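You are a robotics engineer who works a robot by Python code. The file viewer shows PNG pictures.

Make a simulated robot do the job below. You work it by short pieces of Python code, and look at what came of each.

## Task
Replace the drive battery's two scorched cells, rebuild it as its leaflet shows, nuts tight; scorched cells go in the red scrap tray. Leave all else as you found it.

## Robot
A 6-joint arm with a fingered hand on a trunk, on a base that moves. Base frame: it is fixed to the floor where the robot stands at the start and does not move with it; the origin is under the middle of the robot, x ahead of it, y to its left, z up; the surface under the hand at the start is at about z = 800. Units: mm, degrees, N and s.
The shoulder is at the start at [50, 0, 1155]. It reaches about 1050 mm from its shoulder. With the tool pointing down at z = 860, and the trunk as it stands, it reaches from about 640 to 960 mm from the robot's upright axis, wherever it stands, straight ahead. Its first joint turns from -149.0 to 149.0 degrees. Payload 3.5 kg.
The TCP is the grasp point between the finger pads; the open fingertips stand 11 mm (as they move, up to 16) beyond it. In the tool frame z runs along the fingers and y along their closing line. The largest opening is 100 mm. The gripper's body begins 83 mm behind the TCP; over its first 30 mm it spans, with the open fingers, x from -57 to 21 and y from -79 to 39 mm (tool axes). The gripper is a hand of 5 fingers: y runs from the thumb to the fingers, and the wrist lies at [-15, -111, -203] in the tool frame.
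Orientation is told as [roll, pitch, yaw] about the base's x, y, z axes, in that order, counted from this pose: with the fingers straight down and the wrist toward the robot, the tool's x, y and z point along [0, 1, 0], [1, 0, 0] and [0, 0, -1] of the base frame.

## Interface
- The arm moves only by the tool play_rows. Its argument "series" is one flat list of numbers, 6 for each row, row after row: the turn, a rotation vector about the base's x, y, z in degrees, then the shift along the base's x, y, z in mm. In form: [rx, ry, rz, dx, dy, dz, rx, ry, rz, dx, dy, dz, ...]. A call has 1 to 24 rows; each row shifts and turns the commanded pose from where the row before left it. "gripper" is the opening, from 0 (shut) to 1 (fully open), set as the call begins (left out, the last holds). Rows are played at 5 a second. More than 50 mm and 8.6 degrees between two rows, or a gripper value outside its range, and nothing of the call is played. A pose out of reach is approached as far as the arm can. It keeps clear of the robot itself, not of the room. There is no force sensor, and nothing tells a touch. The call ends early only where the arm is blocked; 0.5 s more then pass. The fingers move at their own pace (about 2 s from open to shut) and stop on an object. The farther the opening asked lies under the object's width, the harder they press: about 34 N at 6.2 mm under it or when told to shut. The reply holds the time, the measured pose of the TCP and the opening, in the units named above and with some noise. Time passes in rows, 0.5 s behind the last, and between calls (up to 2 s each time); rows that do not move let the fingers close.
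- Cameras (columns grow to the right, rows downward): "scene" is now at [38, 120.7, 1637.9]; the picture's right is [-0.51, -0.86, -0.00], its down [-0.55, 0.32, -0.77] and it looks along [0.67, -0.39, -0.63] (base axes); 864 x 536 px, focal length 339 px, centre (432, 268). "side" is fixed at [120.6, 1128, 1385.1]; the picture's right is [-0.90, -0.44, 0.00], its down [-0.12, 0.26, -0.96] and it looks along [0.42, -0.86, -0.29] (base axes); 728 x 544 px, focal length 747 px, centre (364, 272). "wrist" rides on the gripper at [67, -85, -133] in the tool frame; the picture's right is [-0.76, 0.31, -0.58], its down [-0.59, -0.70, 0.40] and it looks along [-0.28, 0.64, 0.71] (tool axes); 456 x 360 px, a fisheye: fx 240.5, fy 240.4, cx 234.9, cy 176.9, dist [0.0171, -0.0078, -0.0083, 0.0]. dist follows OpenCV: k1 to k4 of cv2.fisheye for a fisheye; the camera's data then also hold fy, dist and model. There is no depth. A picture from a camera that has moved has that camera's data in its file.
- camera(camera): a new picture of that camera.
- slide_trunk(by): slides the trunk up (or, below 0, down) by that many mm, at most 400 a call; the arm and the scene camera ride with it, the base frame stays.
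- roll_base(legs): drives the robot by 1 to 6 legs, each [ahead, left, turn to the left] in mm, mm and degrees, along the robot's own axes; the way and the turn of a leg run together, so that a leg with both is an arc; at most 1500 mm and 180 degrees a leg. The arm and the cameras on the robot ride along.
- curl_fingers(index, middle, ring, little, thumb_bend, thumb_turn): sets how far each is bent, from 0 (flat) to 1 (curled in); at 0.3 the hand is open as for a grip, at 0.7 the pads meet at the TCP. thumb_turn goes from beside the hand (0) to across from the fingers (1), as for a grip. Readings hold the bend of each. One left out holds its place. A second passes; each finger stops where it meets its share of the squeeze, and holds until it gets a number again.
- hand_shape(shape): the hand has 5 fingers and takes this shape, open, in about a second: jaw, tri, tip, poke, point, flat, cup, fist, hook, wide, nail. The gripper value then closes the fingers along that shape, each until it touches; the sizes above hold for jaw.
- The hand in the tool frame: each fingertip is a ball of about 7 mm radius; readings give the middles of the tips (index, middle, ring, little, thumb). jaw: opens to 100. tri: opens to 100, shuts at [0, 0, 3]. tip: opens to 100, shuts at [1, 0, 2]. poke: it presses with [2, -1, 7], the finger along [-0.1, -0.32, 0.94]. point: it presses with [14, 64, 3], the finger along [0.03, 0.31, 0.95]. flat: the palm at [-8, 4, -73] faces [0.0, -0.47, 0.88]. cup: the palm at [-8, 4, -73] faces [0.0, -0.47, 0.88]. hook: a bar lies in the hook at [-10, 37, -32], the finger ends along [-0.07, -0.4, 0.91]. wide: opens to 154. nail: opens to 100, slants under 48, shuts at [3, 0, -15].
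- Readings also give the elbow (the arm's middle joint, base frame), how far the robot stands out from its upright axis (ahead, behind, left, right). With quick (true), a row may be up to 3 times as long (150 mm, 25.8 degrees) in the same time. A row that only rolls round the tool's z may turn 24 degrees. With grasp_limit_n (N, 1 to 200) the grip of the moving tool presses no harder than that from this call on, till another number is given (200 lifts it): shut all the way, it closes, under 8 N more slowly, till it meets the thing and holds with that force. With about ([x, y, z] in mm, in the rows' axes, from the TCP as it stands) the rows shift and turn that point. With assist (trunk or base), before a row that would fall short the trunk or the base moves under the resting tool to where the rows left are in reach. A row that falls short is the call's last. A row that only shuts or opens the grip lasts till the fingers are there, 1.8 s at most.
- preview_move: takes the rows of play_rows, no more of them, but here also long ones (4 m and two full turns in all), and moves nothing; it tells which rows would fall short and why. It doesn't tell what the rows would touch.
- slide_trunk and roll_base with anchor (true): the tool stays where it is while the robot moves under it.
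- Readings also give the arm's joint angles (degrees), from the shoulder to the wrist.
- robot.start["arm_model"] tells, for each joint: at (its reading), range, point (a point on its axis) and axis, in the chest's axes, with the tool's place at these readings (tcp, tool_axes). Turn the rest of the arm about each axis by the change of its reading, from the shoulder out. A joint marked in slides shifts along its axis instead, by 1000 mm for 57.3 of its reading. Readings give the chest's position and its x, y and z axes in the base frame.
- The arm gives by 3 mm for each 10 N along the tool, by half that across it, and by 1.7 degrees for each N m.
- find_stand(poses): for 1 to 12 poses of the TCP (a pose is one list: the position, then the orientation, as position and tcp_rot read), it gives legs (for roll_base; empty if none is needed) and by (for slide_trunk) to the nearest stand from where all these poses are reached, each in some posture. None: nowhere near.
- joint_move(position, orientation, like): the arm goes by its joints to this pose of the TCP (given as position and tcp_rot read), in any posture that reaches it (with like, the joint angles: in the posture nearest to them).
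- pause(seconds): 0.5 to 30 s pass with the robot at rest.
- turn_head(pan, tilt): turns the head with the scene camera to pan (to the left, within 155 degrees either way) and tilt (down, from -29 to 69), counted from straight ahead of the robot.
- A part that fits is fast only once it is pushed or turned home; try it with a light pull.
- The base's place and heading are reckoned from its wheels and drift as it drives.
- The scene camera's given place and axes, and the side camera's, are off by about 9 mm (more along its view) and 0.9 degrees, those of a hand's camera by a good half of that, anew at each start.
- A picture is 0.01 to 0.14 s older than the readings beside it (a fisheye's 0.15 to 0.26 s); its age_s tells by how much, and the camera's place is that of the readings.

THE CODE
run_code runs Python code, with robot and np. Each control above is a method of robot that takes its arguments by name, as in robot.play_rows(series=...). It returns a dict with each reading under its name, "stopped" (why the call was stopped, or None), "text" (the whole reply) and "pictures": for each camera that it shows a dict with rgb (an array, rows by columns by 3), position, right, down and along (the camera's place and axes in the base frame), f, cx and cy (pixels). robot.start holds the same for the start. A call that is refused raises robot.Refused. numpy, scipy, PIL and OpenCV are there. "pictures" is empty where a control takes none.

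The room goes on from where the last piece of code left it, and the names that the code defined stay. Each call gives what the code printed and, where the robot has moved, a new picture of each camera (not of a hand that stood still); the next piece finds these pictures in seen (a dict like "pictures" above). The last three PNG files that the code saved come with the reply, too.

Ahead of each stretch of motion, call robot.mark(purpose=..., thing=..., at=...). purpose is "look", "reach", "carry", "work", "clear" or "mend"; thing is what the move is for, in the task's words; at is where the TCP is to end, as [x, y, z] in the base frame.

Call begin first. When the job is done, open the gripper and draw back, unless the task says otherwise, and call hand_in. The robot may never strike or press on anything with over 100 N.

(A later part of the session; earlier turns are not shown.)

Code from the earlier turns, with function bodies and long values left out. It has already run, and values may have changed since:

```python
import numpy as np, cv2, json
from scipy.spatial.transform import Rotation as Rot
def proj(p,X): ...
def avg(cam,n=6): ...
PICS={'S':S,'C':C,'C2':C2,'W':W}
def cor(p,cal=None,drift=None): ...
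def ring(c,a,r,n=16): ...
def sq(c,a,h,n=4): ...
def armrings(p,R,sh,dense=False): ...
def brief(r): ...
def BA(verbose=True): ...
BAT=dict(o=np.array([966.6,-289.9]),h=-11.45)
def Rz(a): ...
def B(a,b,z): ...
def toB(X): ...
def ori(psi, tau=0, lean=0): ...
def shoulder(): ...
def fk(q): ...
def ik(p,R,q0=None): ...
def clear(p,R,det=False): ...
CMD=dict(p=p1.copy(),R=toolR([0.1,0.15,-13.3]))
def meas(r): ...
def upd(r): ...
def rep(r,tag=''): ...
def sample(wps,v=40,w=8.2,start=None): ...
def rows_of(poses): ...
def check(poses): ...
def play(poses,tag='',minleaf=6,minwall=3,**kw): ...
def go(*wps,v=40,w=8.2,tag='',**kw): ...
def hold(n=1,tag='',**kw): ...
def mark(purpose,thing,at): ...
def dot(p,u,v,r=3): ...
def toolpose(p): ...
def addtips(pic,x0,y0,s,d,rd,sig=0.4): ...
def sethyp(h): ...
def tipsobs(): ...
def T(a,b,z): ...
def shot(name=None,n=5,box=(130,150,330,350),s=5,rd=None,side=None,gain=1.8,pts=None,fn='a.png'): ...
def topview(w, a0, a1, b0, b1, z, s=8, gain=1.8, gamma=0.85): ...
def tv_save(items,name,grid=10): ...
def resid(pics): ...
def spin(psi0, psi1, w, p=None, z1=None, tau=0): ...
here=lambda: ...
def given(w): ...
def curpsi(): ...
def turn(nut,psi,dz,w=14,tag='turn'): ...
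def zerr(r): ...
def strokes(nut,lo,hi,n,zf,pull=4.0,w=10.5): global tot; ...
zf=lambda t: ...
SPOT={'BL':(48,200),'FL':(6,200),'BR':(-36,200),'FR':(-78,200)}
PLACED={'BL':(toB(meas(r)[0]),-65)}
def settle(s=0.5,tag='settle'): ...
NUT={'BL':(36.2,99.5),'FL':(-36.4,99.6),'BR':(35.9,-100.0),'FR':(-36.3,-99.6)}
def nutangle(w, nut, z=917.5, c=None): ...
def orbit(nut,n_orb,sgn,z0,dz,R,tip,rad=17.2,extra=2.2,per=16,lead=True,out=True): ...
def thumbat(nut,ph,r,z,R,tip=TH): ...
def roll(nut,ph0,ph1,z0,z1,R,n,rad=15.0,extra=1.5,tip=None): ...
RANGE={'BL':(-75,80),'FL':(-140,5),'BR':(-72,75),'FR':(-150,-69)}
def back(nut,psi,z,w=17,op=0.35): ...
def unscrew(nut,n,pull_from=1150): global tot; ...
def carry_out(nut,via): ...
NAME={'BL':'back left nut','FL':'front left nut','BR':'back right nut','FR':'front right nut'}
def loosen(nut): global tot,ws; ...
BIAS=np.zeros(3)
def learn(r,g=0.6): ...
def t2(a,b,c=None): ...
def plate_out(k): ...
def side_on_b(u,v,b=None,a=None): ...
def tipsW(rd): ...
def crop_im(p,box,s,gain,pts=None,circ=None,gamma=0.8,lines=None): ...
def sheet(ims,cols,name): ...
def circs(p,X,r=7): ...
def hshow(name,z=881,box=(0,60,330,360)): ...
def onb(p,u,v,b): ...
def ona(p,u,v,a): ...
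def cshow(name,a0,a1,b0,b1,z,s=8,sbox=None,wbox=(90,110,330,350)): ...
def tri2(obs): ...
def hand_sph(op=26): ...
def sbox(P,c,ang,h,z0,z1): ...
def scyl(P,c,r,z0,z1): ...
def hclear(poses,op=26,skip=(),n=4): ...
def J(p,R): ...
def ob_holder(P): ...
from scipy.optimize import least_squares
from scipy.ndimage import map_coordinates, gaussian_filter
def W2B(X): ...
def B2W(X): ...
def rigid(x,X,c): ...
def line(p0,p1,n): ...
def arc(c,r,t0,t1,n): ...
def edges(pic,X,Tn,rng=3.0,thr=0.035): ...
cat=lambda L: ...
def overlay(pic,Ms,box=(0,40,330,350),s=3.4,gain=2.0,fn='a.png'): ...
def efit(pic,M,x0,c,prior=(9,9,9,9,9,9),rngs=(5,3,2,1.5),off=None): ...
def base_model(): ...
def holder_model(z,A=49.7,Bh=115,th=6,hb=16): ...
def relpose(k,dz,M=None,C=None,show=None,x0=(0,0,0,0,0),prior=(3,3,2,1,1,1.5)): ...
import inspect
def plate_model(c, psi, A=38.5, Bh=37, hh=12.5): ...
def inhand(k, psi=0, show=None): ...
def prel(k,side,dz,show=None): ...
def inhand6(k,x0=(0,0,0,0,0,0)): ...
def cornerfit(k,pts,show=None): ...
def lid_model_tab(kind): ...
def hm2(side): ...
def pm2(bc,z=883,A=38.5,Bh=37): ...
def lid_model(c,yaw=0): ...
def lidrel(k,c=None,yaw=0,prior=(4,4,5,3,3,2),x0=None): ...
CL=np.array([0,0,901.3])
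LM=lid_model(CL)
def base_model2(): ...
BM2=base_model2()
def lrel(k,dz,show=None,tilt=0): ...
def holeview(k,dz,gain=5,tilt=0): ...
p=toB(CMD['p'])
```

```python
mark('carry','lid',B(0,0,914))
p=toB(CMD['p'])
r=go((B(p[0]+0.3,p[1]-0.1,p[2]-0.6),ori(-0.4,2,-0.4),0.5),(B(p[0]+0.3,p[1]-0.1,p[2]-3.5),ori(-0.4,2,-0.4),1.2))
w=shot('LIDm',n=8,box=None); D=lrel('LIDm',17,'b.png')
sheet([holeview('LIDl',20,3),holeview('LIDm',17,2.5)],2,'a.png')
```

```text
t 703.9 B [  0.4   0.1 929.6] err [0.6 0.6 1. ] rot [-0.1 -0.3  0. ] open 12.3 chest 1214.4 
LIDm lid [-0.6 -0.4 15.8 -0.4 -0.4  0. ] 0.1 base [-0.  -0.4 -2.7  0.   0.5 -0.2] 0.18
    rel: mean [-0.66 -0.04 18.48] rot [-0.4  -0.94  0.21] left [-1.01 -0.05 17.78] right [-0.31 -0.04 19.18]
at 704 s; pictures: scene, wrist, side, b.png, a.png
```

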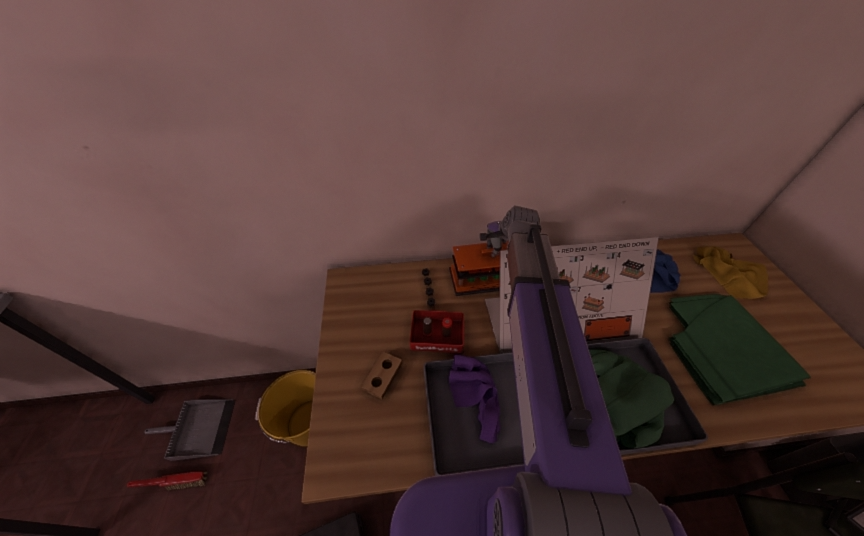

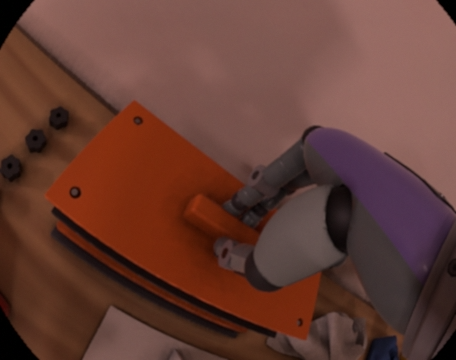

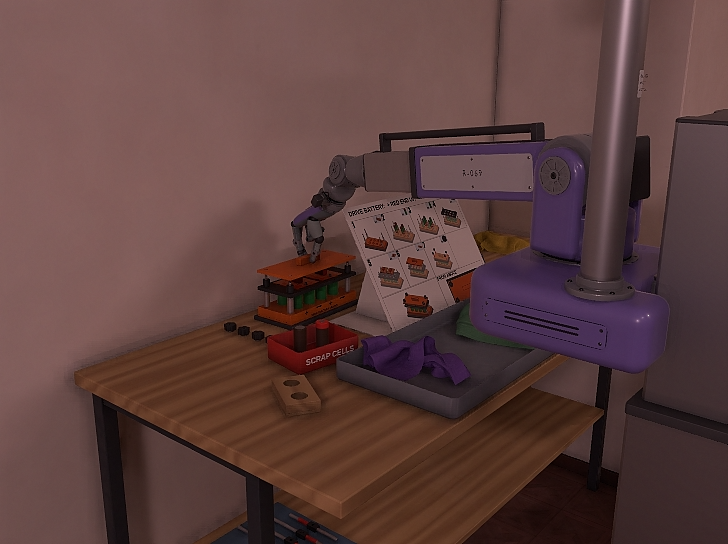

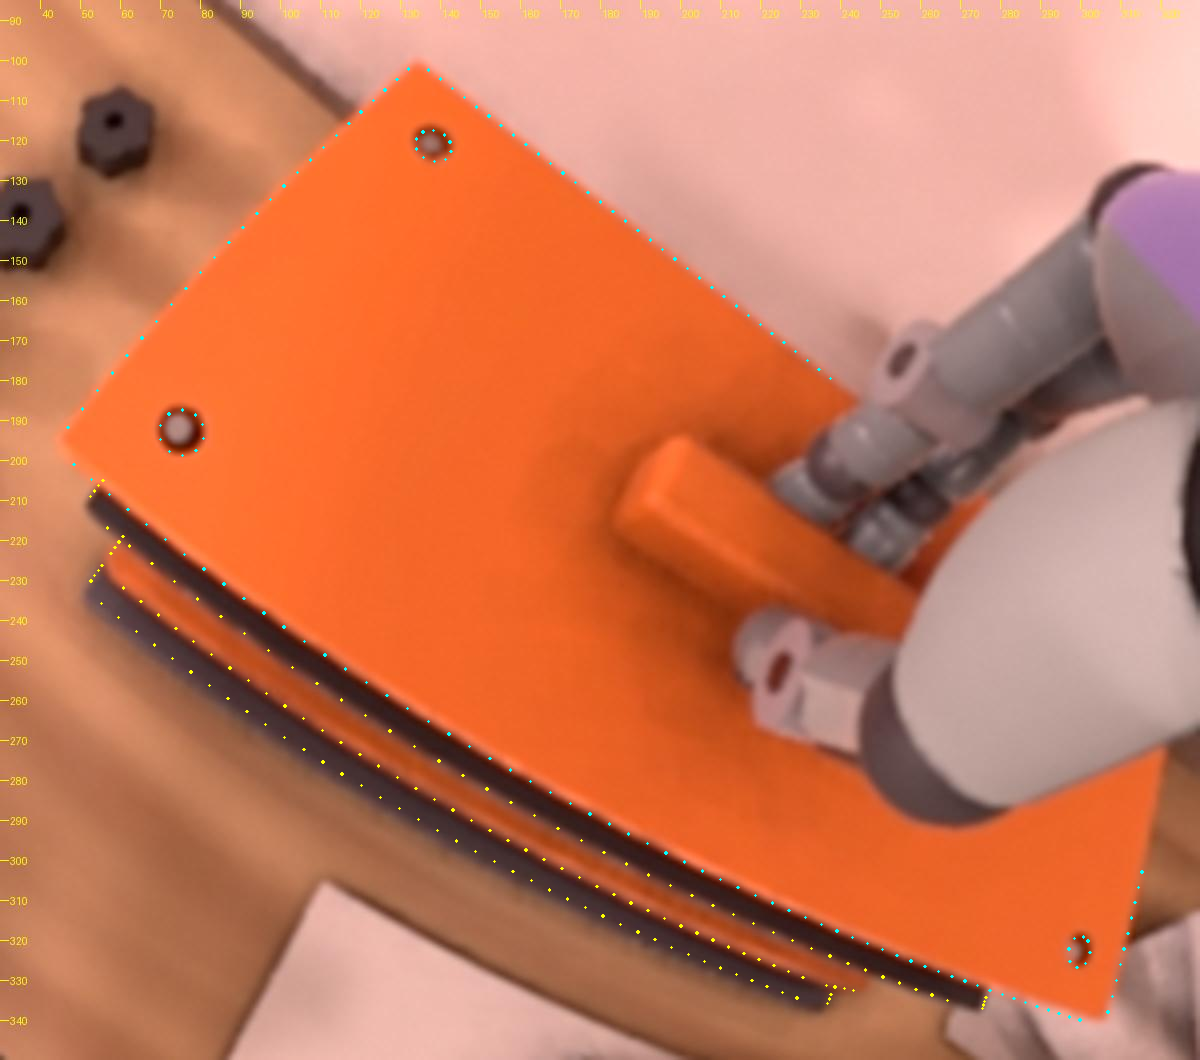

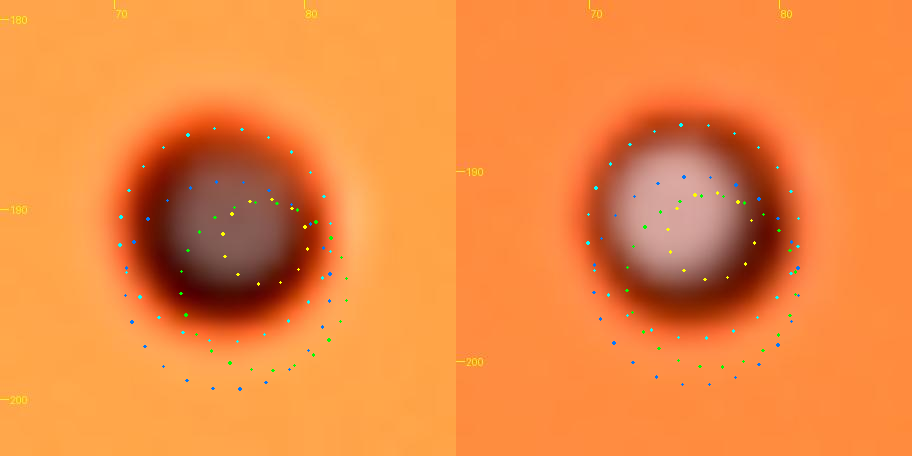

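```python
p=toB(CMD['p'])
r=go((B(p[0]-0.2,p[1]+0.1,p[2]-3),ori(-0.7,2,-0.5),2),(B(p[0]-0.2,p[1]+0.1,p[2]-16.5),ori(-0.7,2,-0.5),3))
w=shot('LIDn',n=8,box=None); D=lrel('LIDn',1,'b.png')
sd=avg('side',8); PICS['SDLIDn']=sd; sheet([crop_im(sd,(250,235,365,310),10,2.0)],1,'a.png')
```

```text
t 705.8 B [  0.9  -0.5 913.2] err [ 1.3 -0.1  1.1] rot [-0.2 -0.2  0.3] open 12.4 chest 1214.4 
LIDn lid [-0.  -0.9 -0.4  1.4 -0.3  0.1] 0.08 base [ 0.8 -1.9  0.3  0.   0.7 -0.1] 0.24
    rel: mean [-0.75  1.17 -0.74] rot [ 1.37 -0.97  0.25] left [-1.23  1.14  1.64] right [-0.27  1.2  -3.12]
at 706 s; pictures: scene, wrist, side, b.png, a.png
```

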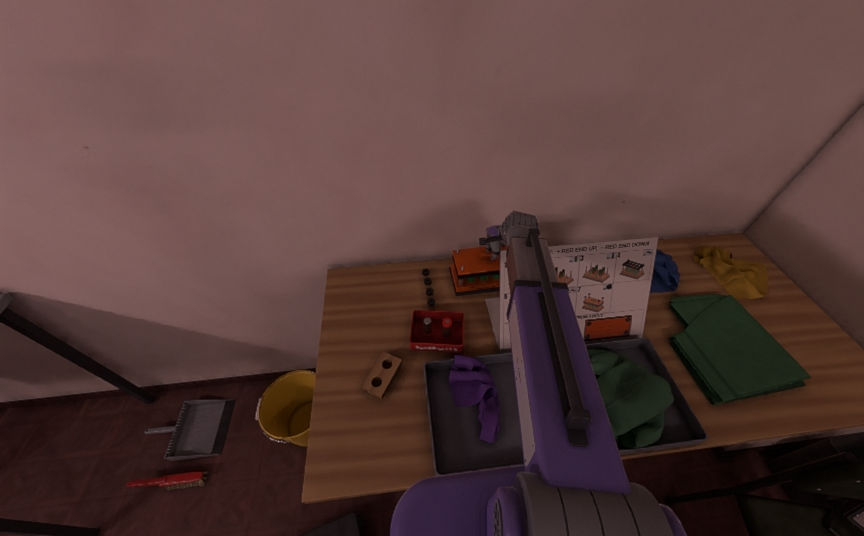

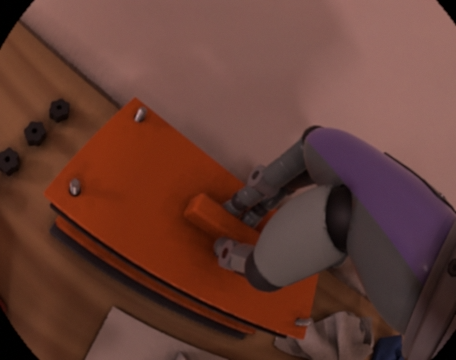

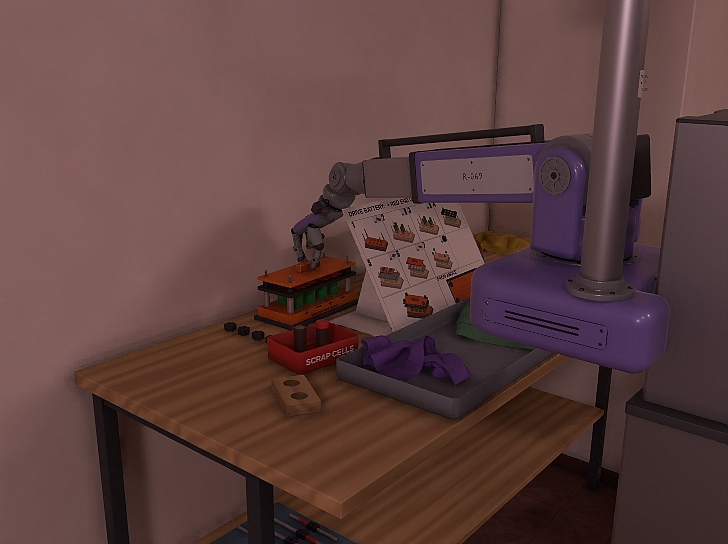

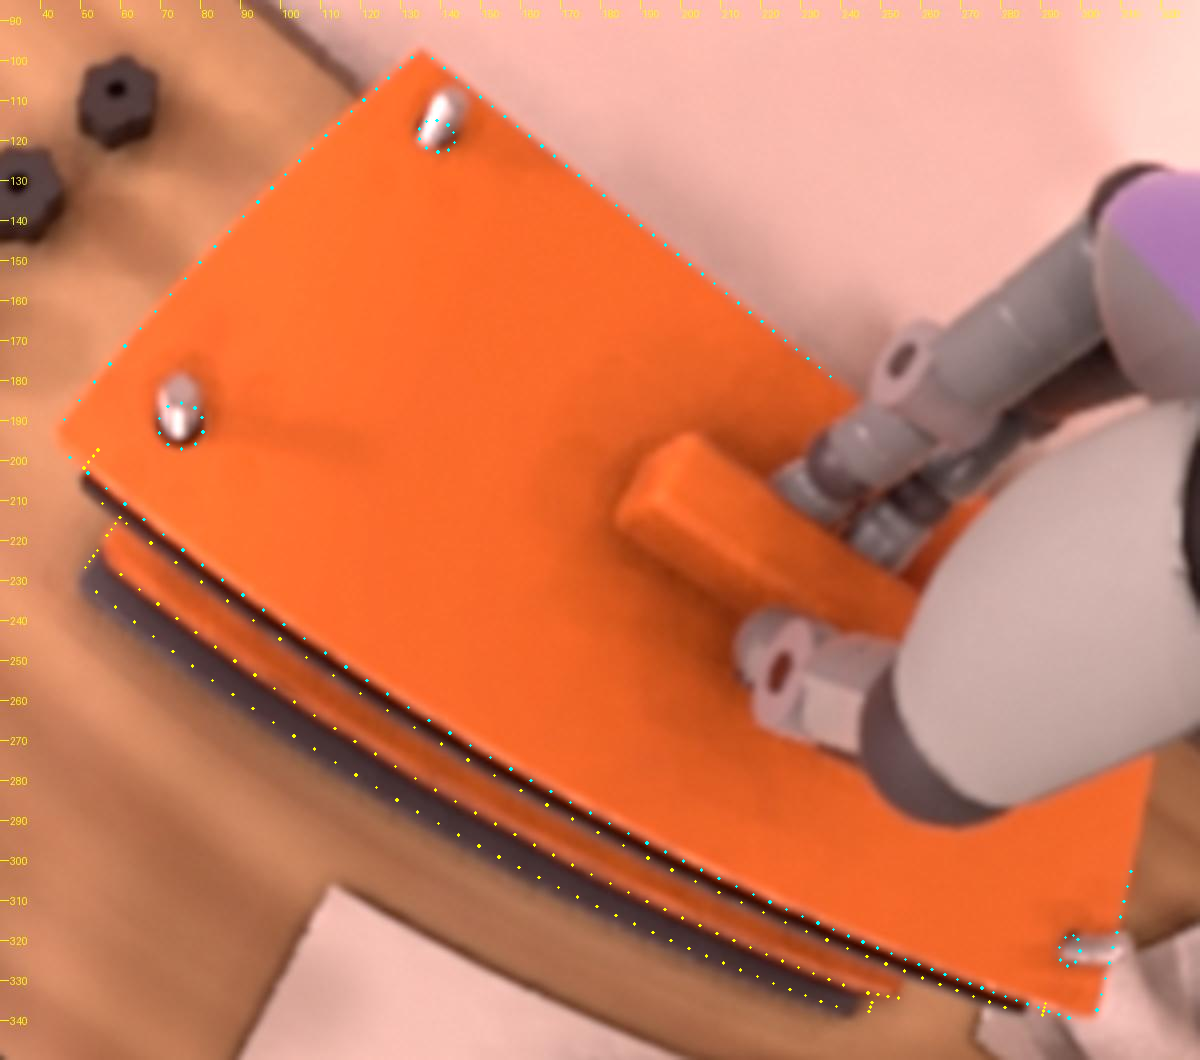

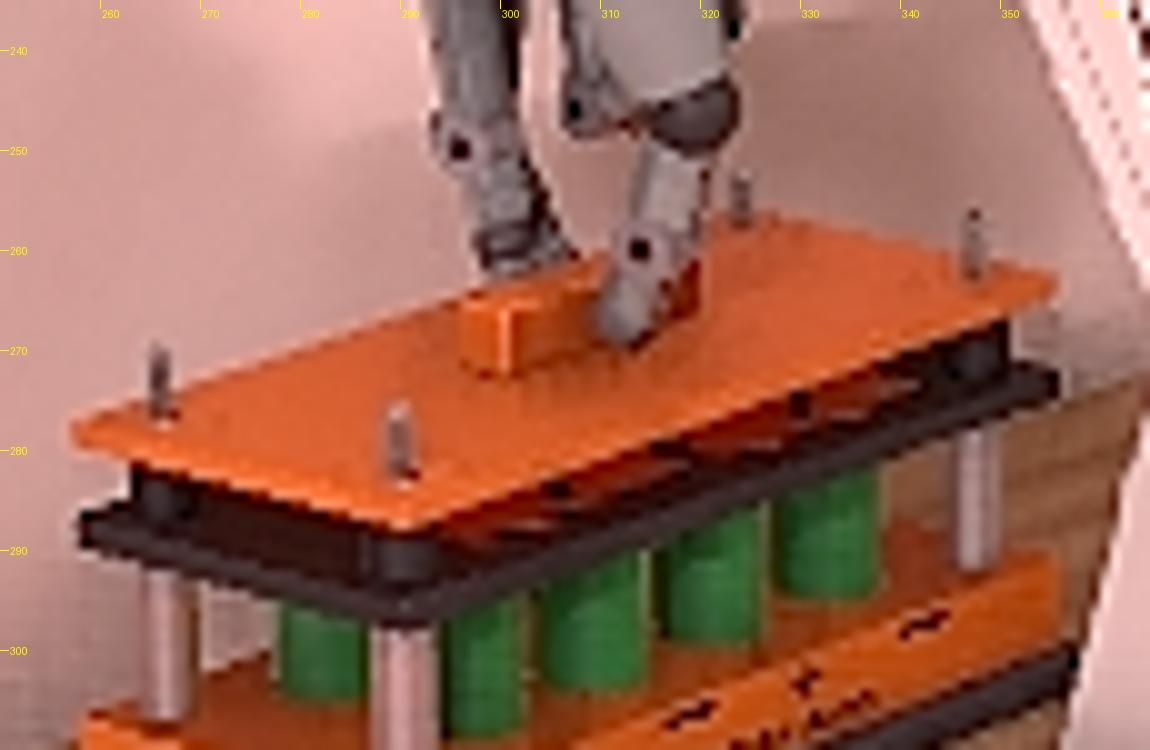

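```python
p=toB(CMD['p'])
r=go((B(p[0]-0.2,p[1]-0.2,p[2]-2.2),ori(-0.7,2,0.7),1.2))
mark('clear','lid',B(0,0,945))
r=play([(CMD['p']+[0,0,dz],CMD['R']) for dz in (0.3,1.0,2,2.5)],gripper=0.35)
w=shot('LIDo',n=8,box=None); D=lrel('LIDo',0,'b.png')
sd=avg('side',8); PICS['SDLIDo']=sd
print([k for k in PICS if PICS[k].get('cam')=='side'])
sheet([crop_im(sd,(250,235,365,310),8,2.0),crop_im(PICS['S3'],(250,235,365,310),8,2.0)],1,'a.png')
```

```text
t 706.6 B [  0.6  -0.6 912.9] err [1.2 0.  3. ] rot [-0.1 -0.1  0. ] open 12.4 chest 1214.5 
 t 708.9 B [ -0.4  -1.2 914.5] err [ 0.2 -0.6  2.1] rot [-0.2 -0.2  0.4] open 37.4 chest 1214.4 
LIDo lid [-0.5 -1.1  0.2 -0.4 -0.4  0.1] 0.07 base [ 0.4 -1.2 -1.1 -0.   0.7  0. ] 0.23
    rel: mean [-0.75  0.02  1.32] rot [-0.36 -1.14  0.13] left [-0.96  0.01  0.69] right [-0.54  0.02  1.95]
['S', 'S1', 'S3', 'SD36', 'SD37', 'SDH0', 'SDH1', 'SDH2', 'SDH3', 'SDH4', 'SDH5', 'SDH6', 'SDH7', 'SD38', 'SDH8', 'SDH9', 'SDH10', 'SDT0', 'SDK0', 'SDK1', 'SDK2', 'SDK3', 'SDK4', 'SDK5', 'SDK6', 'SD39', 'SDK7', 'SDK9', 'SDK10', 'SDK11', 'SDK12', 'SDK15', 'SDK16', 'SDK17', 'SDK19', 'SDK22', 'SDK23', 'SDK25', 'SDH11', 'SDH12', 'SDH14', 'SDH15', 'SDH16', 'SDH17', 'SDH18', 'SDH19', 'SDH20', 'SDH21', 'SDHR1', 'SDPL', 'SDLIDh', 'SDLIDi', 'SDLIDn', 'SDLIDo']
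at 709 s; pictures: scene, wrist, side, b.png, a.png
```

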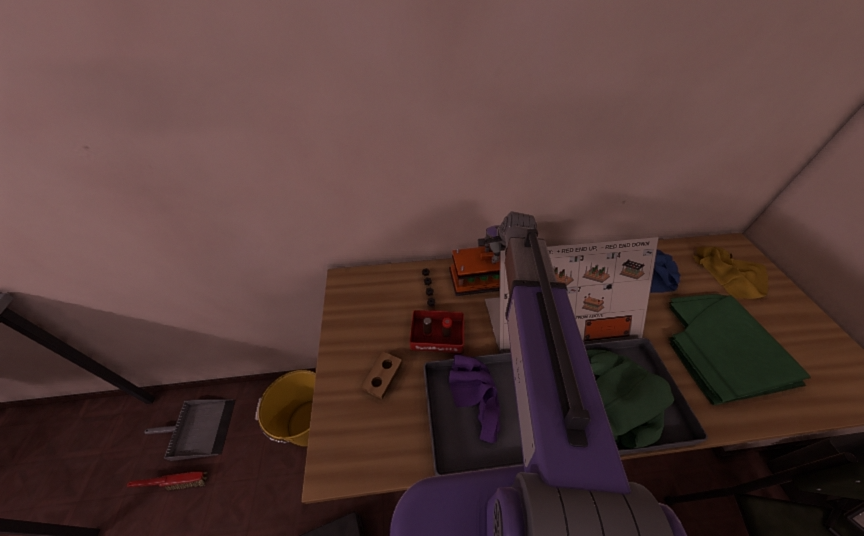

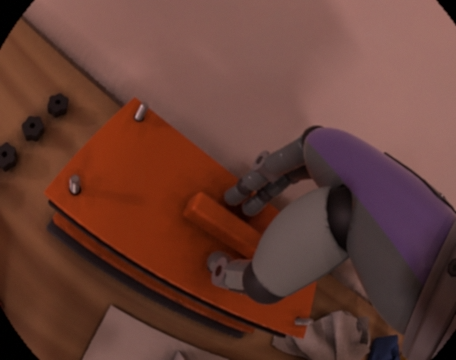

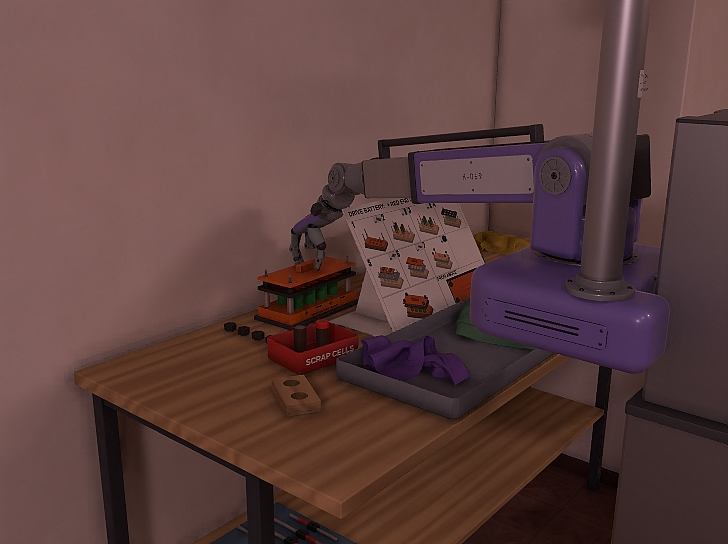

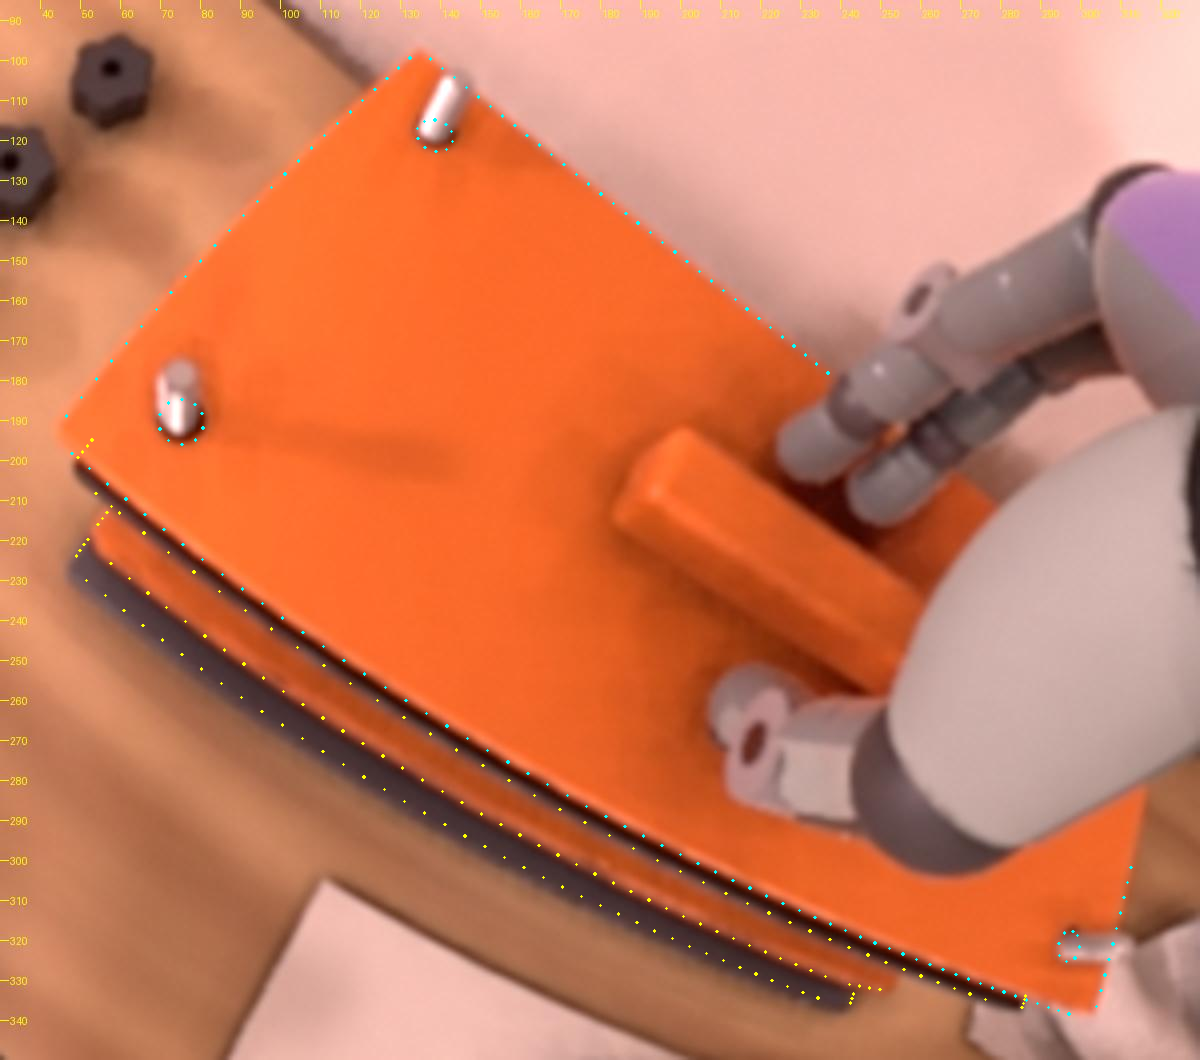

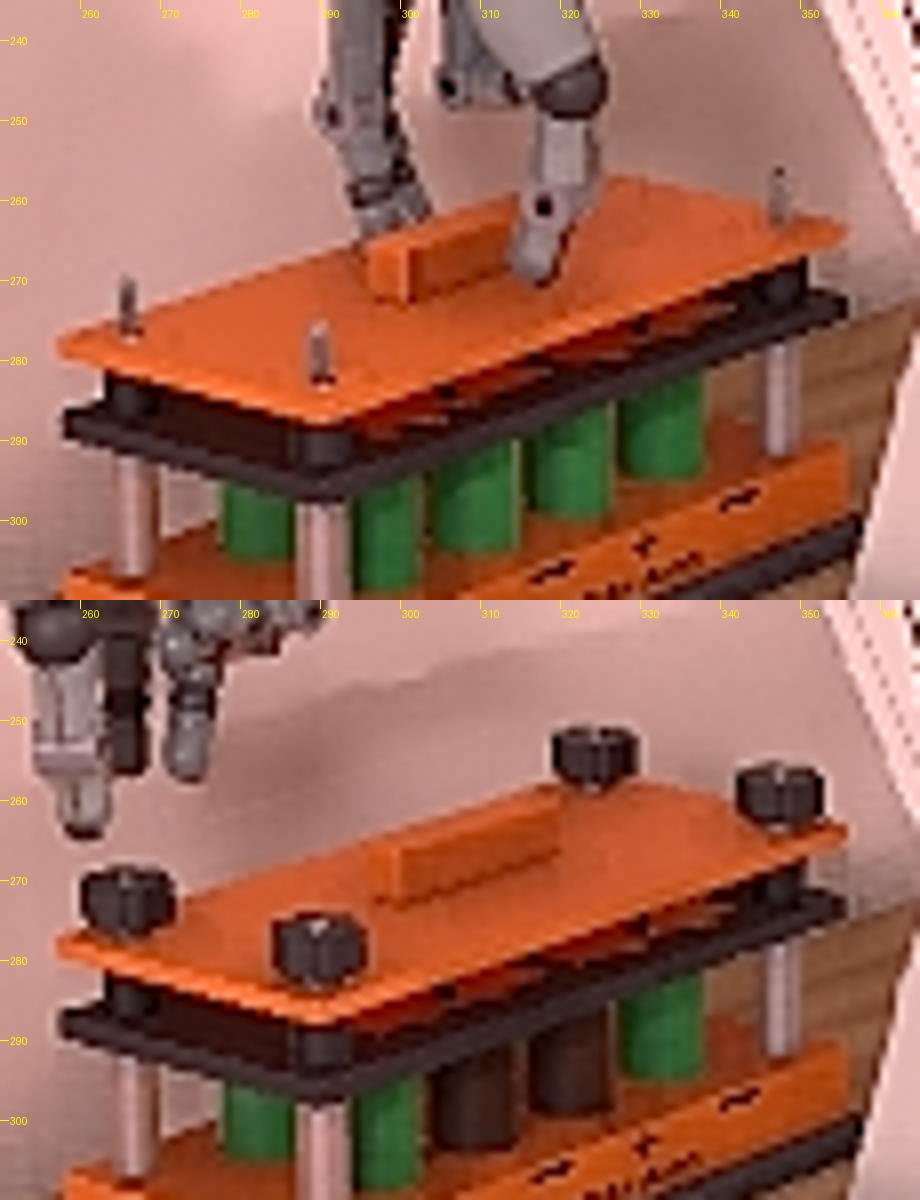

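```python
import matplotlib
def colprof(p,u,v0,v1): return p['rgb'][v0:v1,u].astype(float)
for u,v0,v1 in [(260,274,292),(275,277,298),(300,280,298),(320,272,291),(340,264,283),(354,259,278)]:
    print(u,v0)
    for k in ['S3','SDLIDo']:
        P=colprof(PICS[k],u,v0,v1); print('  ',k.ljust(7),(P[:,0]-P[:,2]).round().astype(int))
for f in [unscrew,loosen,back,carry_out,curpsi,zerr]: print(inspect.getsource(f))
print(RANGE,NUT,BIAS)
```

```text
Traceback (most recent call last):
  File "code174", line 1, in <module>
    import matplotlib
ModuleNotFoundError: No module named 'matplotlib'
at 709 s; pictures: none, as the robot has not moved
```

```python
def colprof(p,u,v0,v1): return p['rgb'][v0:v1,u].astype(float)
for u,v0,v1 in [(260,274,292),(275,270,298),(300,280,298),(320,272,291),(335,255,283),(354,259,278)]:
    print(u,v0)
    for k in ['S3','SDLIDo']:
        P=colprof(PICS[k],u,v0,v1); print('  ',k.ljust(7),(P[:,0]-P[:,2]).round().astype(int))
print(RANGE,NUT,BIAS)
```

```text
260 274
   S3      [21 31 49 67 92 91 68 44 33 31 28 22 10  9  8 11 16 23]
   SDLIDo  [35 46 66 86 96 89 63 40 32 30 28 22 10  9  9 12 18 24]
275 270
   S3      [ 39  53  67  74  74  73  74  76  78  80  84  94 103  94  56  19  16  13
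  13  13  12  11   9  11  15  21  24  24]
   SDLIDo  [ 42  61  78  86  88  88  89  90  91  91  94 100 105  93  57  20  16  13
  14  14  13  11  10  11  16  21  24  24]
300 280
   S3      [80 88 95 93 76 46 48 38 19 16 13 10  8  7  7  6  4  4]
   SDLIDo  [91 94 96 91 75 47 48 40 21 19 14 10  8  7  6  4  3  3]
320 272
   S3      [78 81 85 88 84 70 44 39 18 15 11 11  9  7  7  8  8  9 10]
   SDLIDo  [67 71 80 90 88 72 45 39 24 16 12 10  8  7  6  5  3  2  1]
335 255
   S3      [31 30 36 49 66 75 77 77 77 79 80 81 81 82 83 83 76 62 50 45 36 11 13 10
  8  7  6  4]
   SDLIDo  [29 30 37 52 66 74 76 76 77 78 80 80 81 83 87 89 81 58 49 44 39 30 17 11
  9  7  6  4]
354 259
   S3      [30 30 32 42 60 71 61 41 28 25 24 22 18 12 10 12 20 28 34]
   SDLIDo  [28 29 34 48 65 69 55 36 27 25 24 21 16 11  9 11 18 28 33]
{'BL': (-75, 80), 'FL': (-140, 5), 'BR': (-72, 75), 'FR': (-150, -69)} {'BL': (36.2, 99.5), 'FL': (-36.4, 99.6), 'BR': (35.2, -100.3), 'FR': (-37.4, -99.6)} [0. 0. 0.]
at 709 s; pictures: none, as the robot has not moved
```

```python
print(PLACED,NAME,SPOT)
a,b=48,200.9; p=toB(CMD['p'])
mark('reach',NAME['BL'],B(a,b,812.5))
wp=[(B(p[0],p[1],935),CMD['R'].copy(),14),(B(8,40,950),ori(-14,2),30),(B(35,150,945),ori(-52,0.5)),(B(a,b-4,900),ori(-65)),(B(a,b,836),ori(-65),26)]
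ps=sample(wp,w=11); print(check(ps),hclear(ps,36))
r=play(ps+[ps[-1]],quick=True); learn(r)
w=shot('NBLa',box=(0,0,456,360),s=2.6)
```

```text
{'BL': (array([ 47.98, 200.85, 811.5 ]), -65), 'FL': (array([  6.36, 199.5 , 813.  ]), -65), 'BR': (array([-36.02, 199.93, 813.2 ]), -65), 'FR': (array([-77.83, 200.58, 812.7 ]), -65)} {'BL': 'back left nut', 'FL': 'front left nut', 'BR': 'back right nut', 'FR': 'front right nut'} {'BL': (48, 200), 'FL': (6, 200), 'BR': (-36, 200), 'FR': (-78, 200)}
{'n': 12, 'leaf': 19, 'wall': 32, 'table': 58, 'ext': (7.1, 13.9), 'q4': 38, 'q5': (-76, -47), 'q6': 90} [(10.3, 'nuts', 0), (19.3, 'studBL', 0), (25.0, 'table', 0), (28.8, 'cB2', 0)]
 t 711.8 B [ 48.  200.4 836.6] err [-0.  -0.5  0.6] rot [-0.4  0.  -0.2] open 35.3 chest 1214.9
at 712 s; pictures: scene, wrist, side, a.png
```

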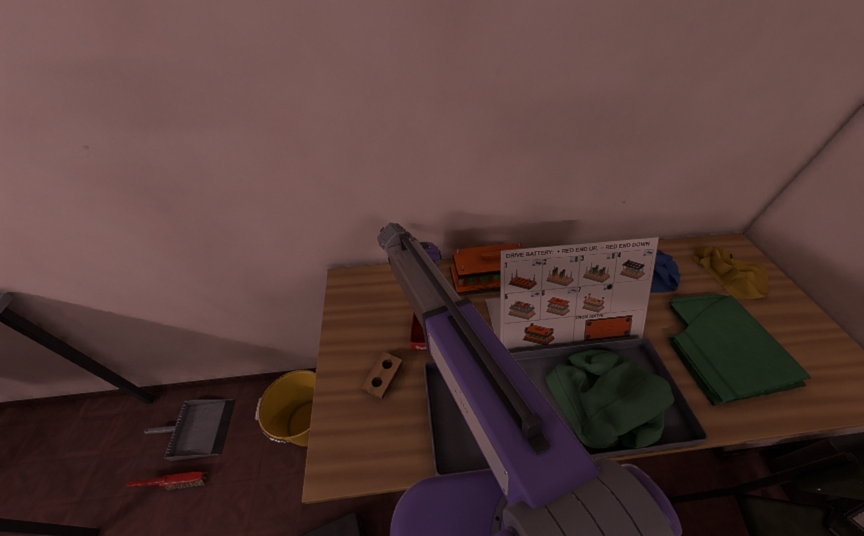

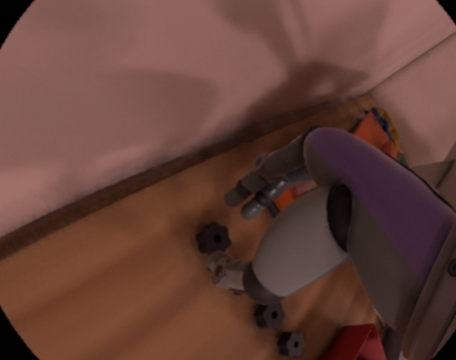

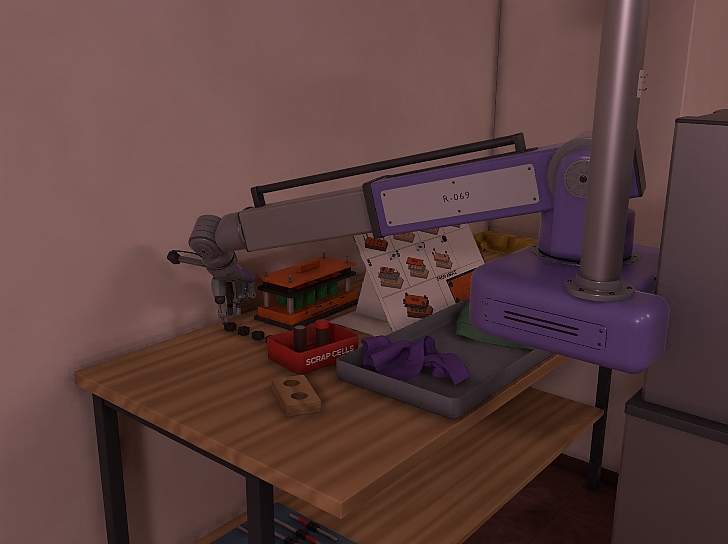

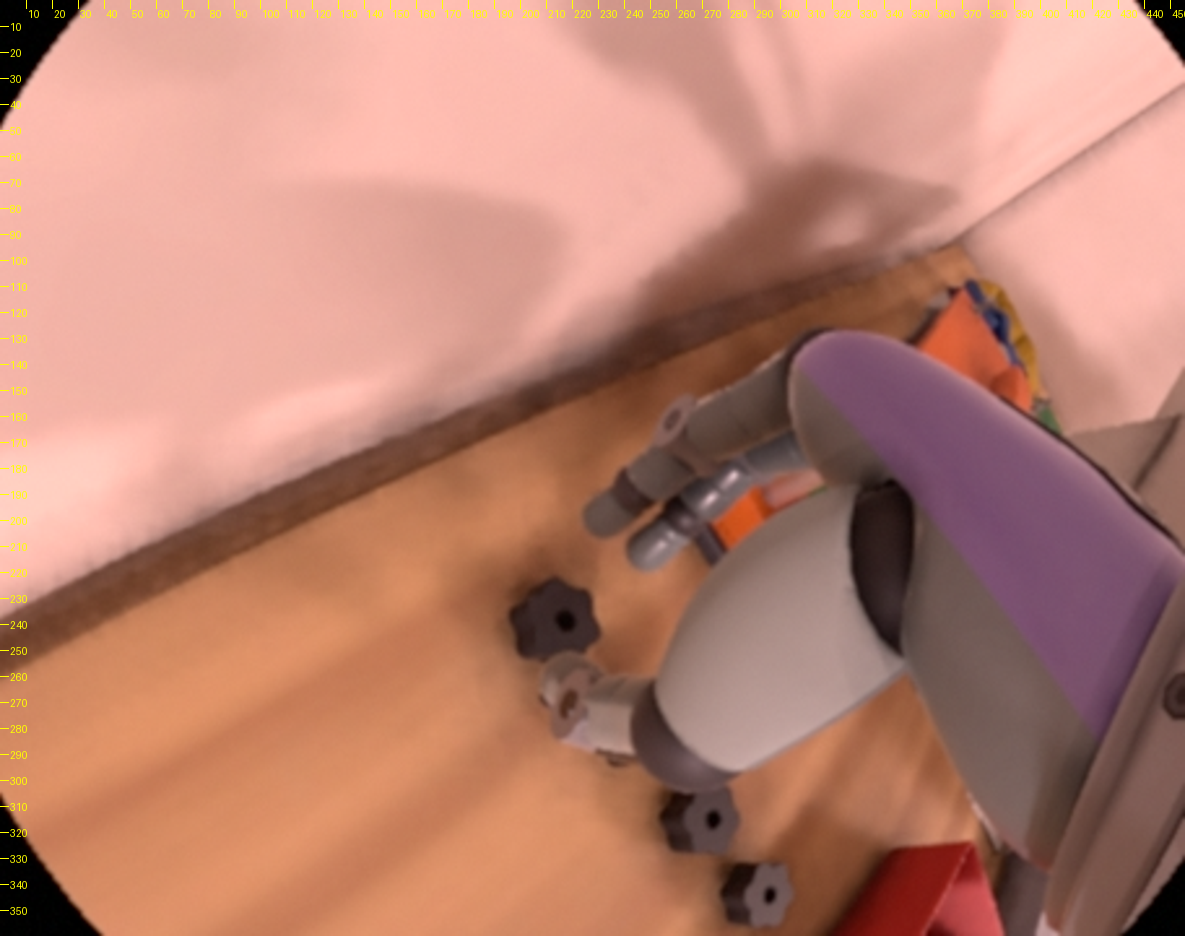

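```python
def bore(pic,u,v,r=4.0,it=4):
    g=gaussian_filter(pic['rgb'].astype(float).mean(2),0.5); c=np.array([u,v],float); yy,xx=np.mgrid[0:g.shape[0],0:g.shape[1]]+0.5
    d=np.hypot(xx-c[0],yy-c[1]); m=d<r+1; i=np.argmin(np.where(m,gaussian_filter(g,0.9),1e9)); c=np.array([xx.flat[i],yy.flat[i]])
    for _ in range(it):
        d=np.hypot(xx-c[0],yy-c[1]); bg=np.median(g[(d>r)&(d<r+2)]); lo=g[d<r].min(); wt=np.clip((bg-g)/(bg-lo+1e-6)-0.3,0,0.5)*(d<r+0.7)
        c=np.array([(wt*xx).sum(),(wt*yy).sum()])/(wt.sum()+1e-9)
    return c,(bg-lo)/bg
def regcam(pic,x,c):
    # camera moved so that the fitted rigid motion x about c becomes zero
    q=dict(cor(pic)); Rb=Rot.from_rotvec(np.radians(x[3:])).as_matrix(); Rw=Rz(BAT['h'])@Rb@Rz(-BAT['h'])
    pb=(toB(q['position'])-c-x[:3])@Rb+c; q['position']=B(*pb)
    for a in ('right','down','along'): q[a]=Rw.T@q[a]
    return q
NP0={'BL':(48,200.9),'FL':(6.4,199.5),'BR':(-36,199.9),'FR':(-77.8,200.6)}
obs=[]; ims=[]
for k in ['LID0','LID2','LIDo','LIDe','LIDk','HR1','PRa','PRb','PLpR','LIDa','LIDb','NBLa','W35']:
    q=cor(PICS[k]); got=[]
    for n,(a,b) in NP0.items():
        u,v=proj(q,np.array([B(a,b,815)]))[0]
        if not(8<u<448 and 6<v<354): continue
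        c,con=bore(PICS[k],u,v,3.2 if k!='NBLa' else 4)
        if con>0.4 and np.hypot(*(c-[u,v]))<5: obs.append((k,n,c)); got.append((n,(c-[u,v]).round(1).tolist(),round(con,2)))
    print(k,got)
```

```text
LID0 [('BL', [-0.8, -0.2], np.float64(0.88)), ('FL', [-0.5, -0.8], np.float64(0.89))]
LID2 [('BL', [-0.3, 0.5], np.float64(0.89)), ('FL', [0.0, -0.1], np.float64(0.91)), ('BR', [-0.1, 0.5], np.float64(0.91))]
LIDo [('BL', [-0.6, -0.7], np.float64(0.87)), ('FL', [-0.3, -1.3], np.float64(0.92))]
LIDe [('BL', [-0.3, 1.1], np.float64(0.87)), ('FL', [0.3, 0.4], np.float64(0.91)), ('BR', [0.3, 0.8], np.float64(0.92))]
LIDk [('BL', [-1.2, -0.4], np.float64(0.89)), ('FL', [-0.8, -1.0], np.float64(0.9)), ('BR', [-1.0, -0.5], np.float64(0.91))]
HR1 [('BL', [0.4, -2.0], np.float64(0.89)), ('FL', [0.6, -2.8], np.float64(0.89))]
PRa [('BL', [2.3, 1.3], np.float64(0.68)), ('FL', [2.2, 0.5], np.float64(0.75))]
PRb [('BL', [2.1, 0.1], np.float64(0.64)), ('FL', [2.1, -0.7], np.float64(0.7))]
PLpR [('BL', [0.9, 1.1], np.float64(0.64)), ('FL', [0.9, 0.4], np.float64(0.69))]
LIDa [('BL', [1.4, 1.3], np.float64(0.52))]
LIDb [('BL', [0.2, 1.0], np.float64(0.43))]
NBLa [('BL', [1.0, 2.1], np.float64(0.89)), ('BR', [0.2, 1.1], np.float64(0.95)), ('FR', [-0.4, 0.9], np.float64(0.94))]
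W35 [('BL', [0.8, -0.8], np.float64(0.87)), ('FL', [1.3, -1.7], np.float64(0.86))]
at 712 s; pictures: none, as the robot has not moved
```

```python
for k in ['PFL','PBR','PFR','W32','PL0','PLf']:
    q=cor(PICS[k]); got=[]
    for n,(a,b) in NP0.items():
        if k=='PFL' and n in('BR','FR') or k=='PBR' and n=='FR': continue
        u,v=proj(q,np.array([B(a,b,815)]))[0]
        if not(8<u<448 and 6<v<354): continue
        c,con=bore(PICS[k],u,v,4)
        if con>0.6 and np.hypot(*(c-[u,v]))<5: obs.append((k,n,c)); got.append((n,(c-[u,v]).round(1).tolist(),round(con,2)))
    print(k,got)
obs=[o for o in obs if o[0] not in('LIDa','LIDb')]
Q={}
for k in set(o[0] for o in obs):
    if k in('LID0','LIDo'):
        xl,rl=efit(PICS[k],LM,[0]*6,CL,prior=(4,4,5,1,1,2),rngs=(4,2,1.5)); xl=xl-[-0.8,0,0,0,0,-0.2]; Q[k]=(regcam(PICS[k],xl,CL),0.4,0.1)
    else: Q[k]=(cor(PICS[k]),1.3,0.2)
ks=sorted(Q); names=list(NP0)
def shifted(q,d):
    q=dict(q); q['position']=q['position']+Rz(BAT['h'])@d[:3]; R=Rot.from_rotvec(np.radians(d[3:])).as_matrix()
    for a in('right','down','along'): q[a]=R@q[a]
    return q
def fb(x):
    P={n:B(x[2*i],x[2*i+1],x[8]) for i,n in enumerate(names)}; D=x[9:].reshape(-1,6); res=[]
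    qs={k:shifted(Q[k][0],D[i]) for i,k in enumerate(ks)}
    for k,n,c in obs: res+=list((proj(qs[k],P[n])-c)/0.25)
    for i,k in enumerate(ks): res+=list(D[i,:3]/Q[k][1])+list(D[i,3:]/Q[k][2])
    return np.array(res)
s=least_squares(fb,np.r_[np.array(list(NP0.values())).ravel(),815,np.zeros(6*len(ks))],loss='soft_l1'); x=s.x
NPOS={n:np.array([x[2*i],x[2*i+1],x[8]]) for i,n in enumerate(names)}; print({n:v.round(2) for n,v in NPOS.items()}); print(np.sqrt(np.diag(np.linalg.inv(s.jac.T@s.jac)))[:9].round(2))
for i,k in enumerate(ks): print(k,x[9:].reshape(-1,6)[i].round(2))
print(np.abs(fb(x)[:2*len(obs)]).max()*0.25)
```

```text
PFL [('BL', [2.6, -0.2], np.float64(0.82)), ('FL', [2.1, -0.9], np.float64(0.86))]
PBR [('BL', [1.9, -0.1], np.float64(0.8)), ('FL', [1.0, -0.6], np.float64(0.81)), ('BR', [2.2, 0.3], np.float64(0.89))]
PFR [('BL', [1.0, 0.2], np.float64(0.75)), ('FL', [0.5, -0.4], np.float64(0.78)), ('BR', [1.4, 0.6], np.float64(0.81)), ('FR', [0.7, 0.3], np.float64(0.9))]
W32 []
PL0 []
PLf []
{'BL': array([ 46.54, 201.38, 817.46]), 'FL': array([  6.13, 200.29, 817.46]), 'BR': array([-36.53, 200.33, 817.46]), 'FR': array([-77.33, 201.48, 817.46])}
[0.44 0.41 0.4  0.41 0.41 0.43 0.53 0.5  0.62]
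HR1 [-0.18  0.4  -0.68  0.02  0.07  0.03]
LID0 [ 0.23 -0.02  0.08 -0.   -0.07 -0.04]
LID2 [ 0.16  1.17  0.38  0.13 -0.03 -0.  ]
LIDe [-0.1   0.93  1.44  0.16 -0.07  0.02]
LIDk [ 0.17  0.15  0.14  0.02 -0.01 -0.04]
LIDo [-0.19 -0.24 -0.22 -0.09  0.1   0.01]
NBLa [ 0.23 -0.1   1.7  -0.04  0.09  0.05]
PBR [ 0.02 -0.18 -0.17 -0.    0.01  0.03]
PFL [-0.31  0.31 -0.33  0.02 -0.04 -0.07]
PFR [ 0.44 -0.38  0.23 -0.03 -0.02  0.01]
PLpR [ 0.26 -0.51  0.2  -0.05 -0.01  0.  ]
PRa [ 0.1   0.44 -0.35  0.06  0.03  0.05]
PRb [-0.6  -0.04 -0.26  0.03  0.05 -0.04]
W35 [-0.6   0.8  -0.11  0.06  0.04  0.05]
0.1985676832647556
at 712 s; pictures: none, as the robot has not moved
```

```python
GONE=set()
def nutcam(k,exclude=()):
    # real camera offset from the bores of the nuts still on the table
    q=cor(PICS[k]); ob=[]
    for n,P in NPOS.items():
        if n in GONE or n in exclude: continue
        u,v=proj(q,np.array([B(*P)]))[0]
        if not(8<u<448 and 6<v<354): continue
        c,con=bore(PICS[k],u,v,4)
        if con>0.65 and np.hypot(*(c-[u,v]))<5.5: ob.append((n,c))
    f=lambda d:np.r_[np.concatenate([(proj(shifted(q,d),B(*NPOS[n]))-c)/0.25 for n,c in ob]),(d[:3]-[0,0,0.8])/[1.2,1.2,1.8],d[3:]/0.15]
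    d=least_squares(f,np.zeros(6)).x; t=toB(meas(PICS[k]['rd'])[0])+d[:3]
    print(k,[o[0] for o in ob],'offset',d.round(2),'real TCP',t.round(1)); return d,t,shifted(q,d)
d,t,q=nutcam('NBLa')
p=toB(CMD['p']); tgt=np.r_[NPOS['BL'][:2],813.8]; g=p+tgt-t
r=go((B(g[0],g[1],g[2]+7),ori(-65),9),(B(*g),ori(-65),4))
w=shot('NBLb',box=(150,160,330,360),s=5); d,t,q=nutcam('NBLb')
```

```text
NBLa ['BL', 'BR', 'FR'] offset [ 0.17 -0.13  1.92 -0.01  0.04  0.06] real TCP [ 48.1 200.3 838.5]
 t 713.0 B [ 47.4 202.2 812.7] err [1.  0.5 1.1] rot [-0.4  0.1 -0.1] open 35.7 chest 1214.9 
NBLb ['BL', 'BR', 'FR'] offset [-0.78 -0.93  1.94 -0.04  0.05  0.03] real TCP [ 46.6 201.2 814.6]
at 713 s; pictures: scene, wrist, side, a.png
```

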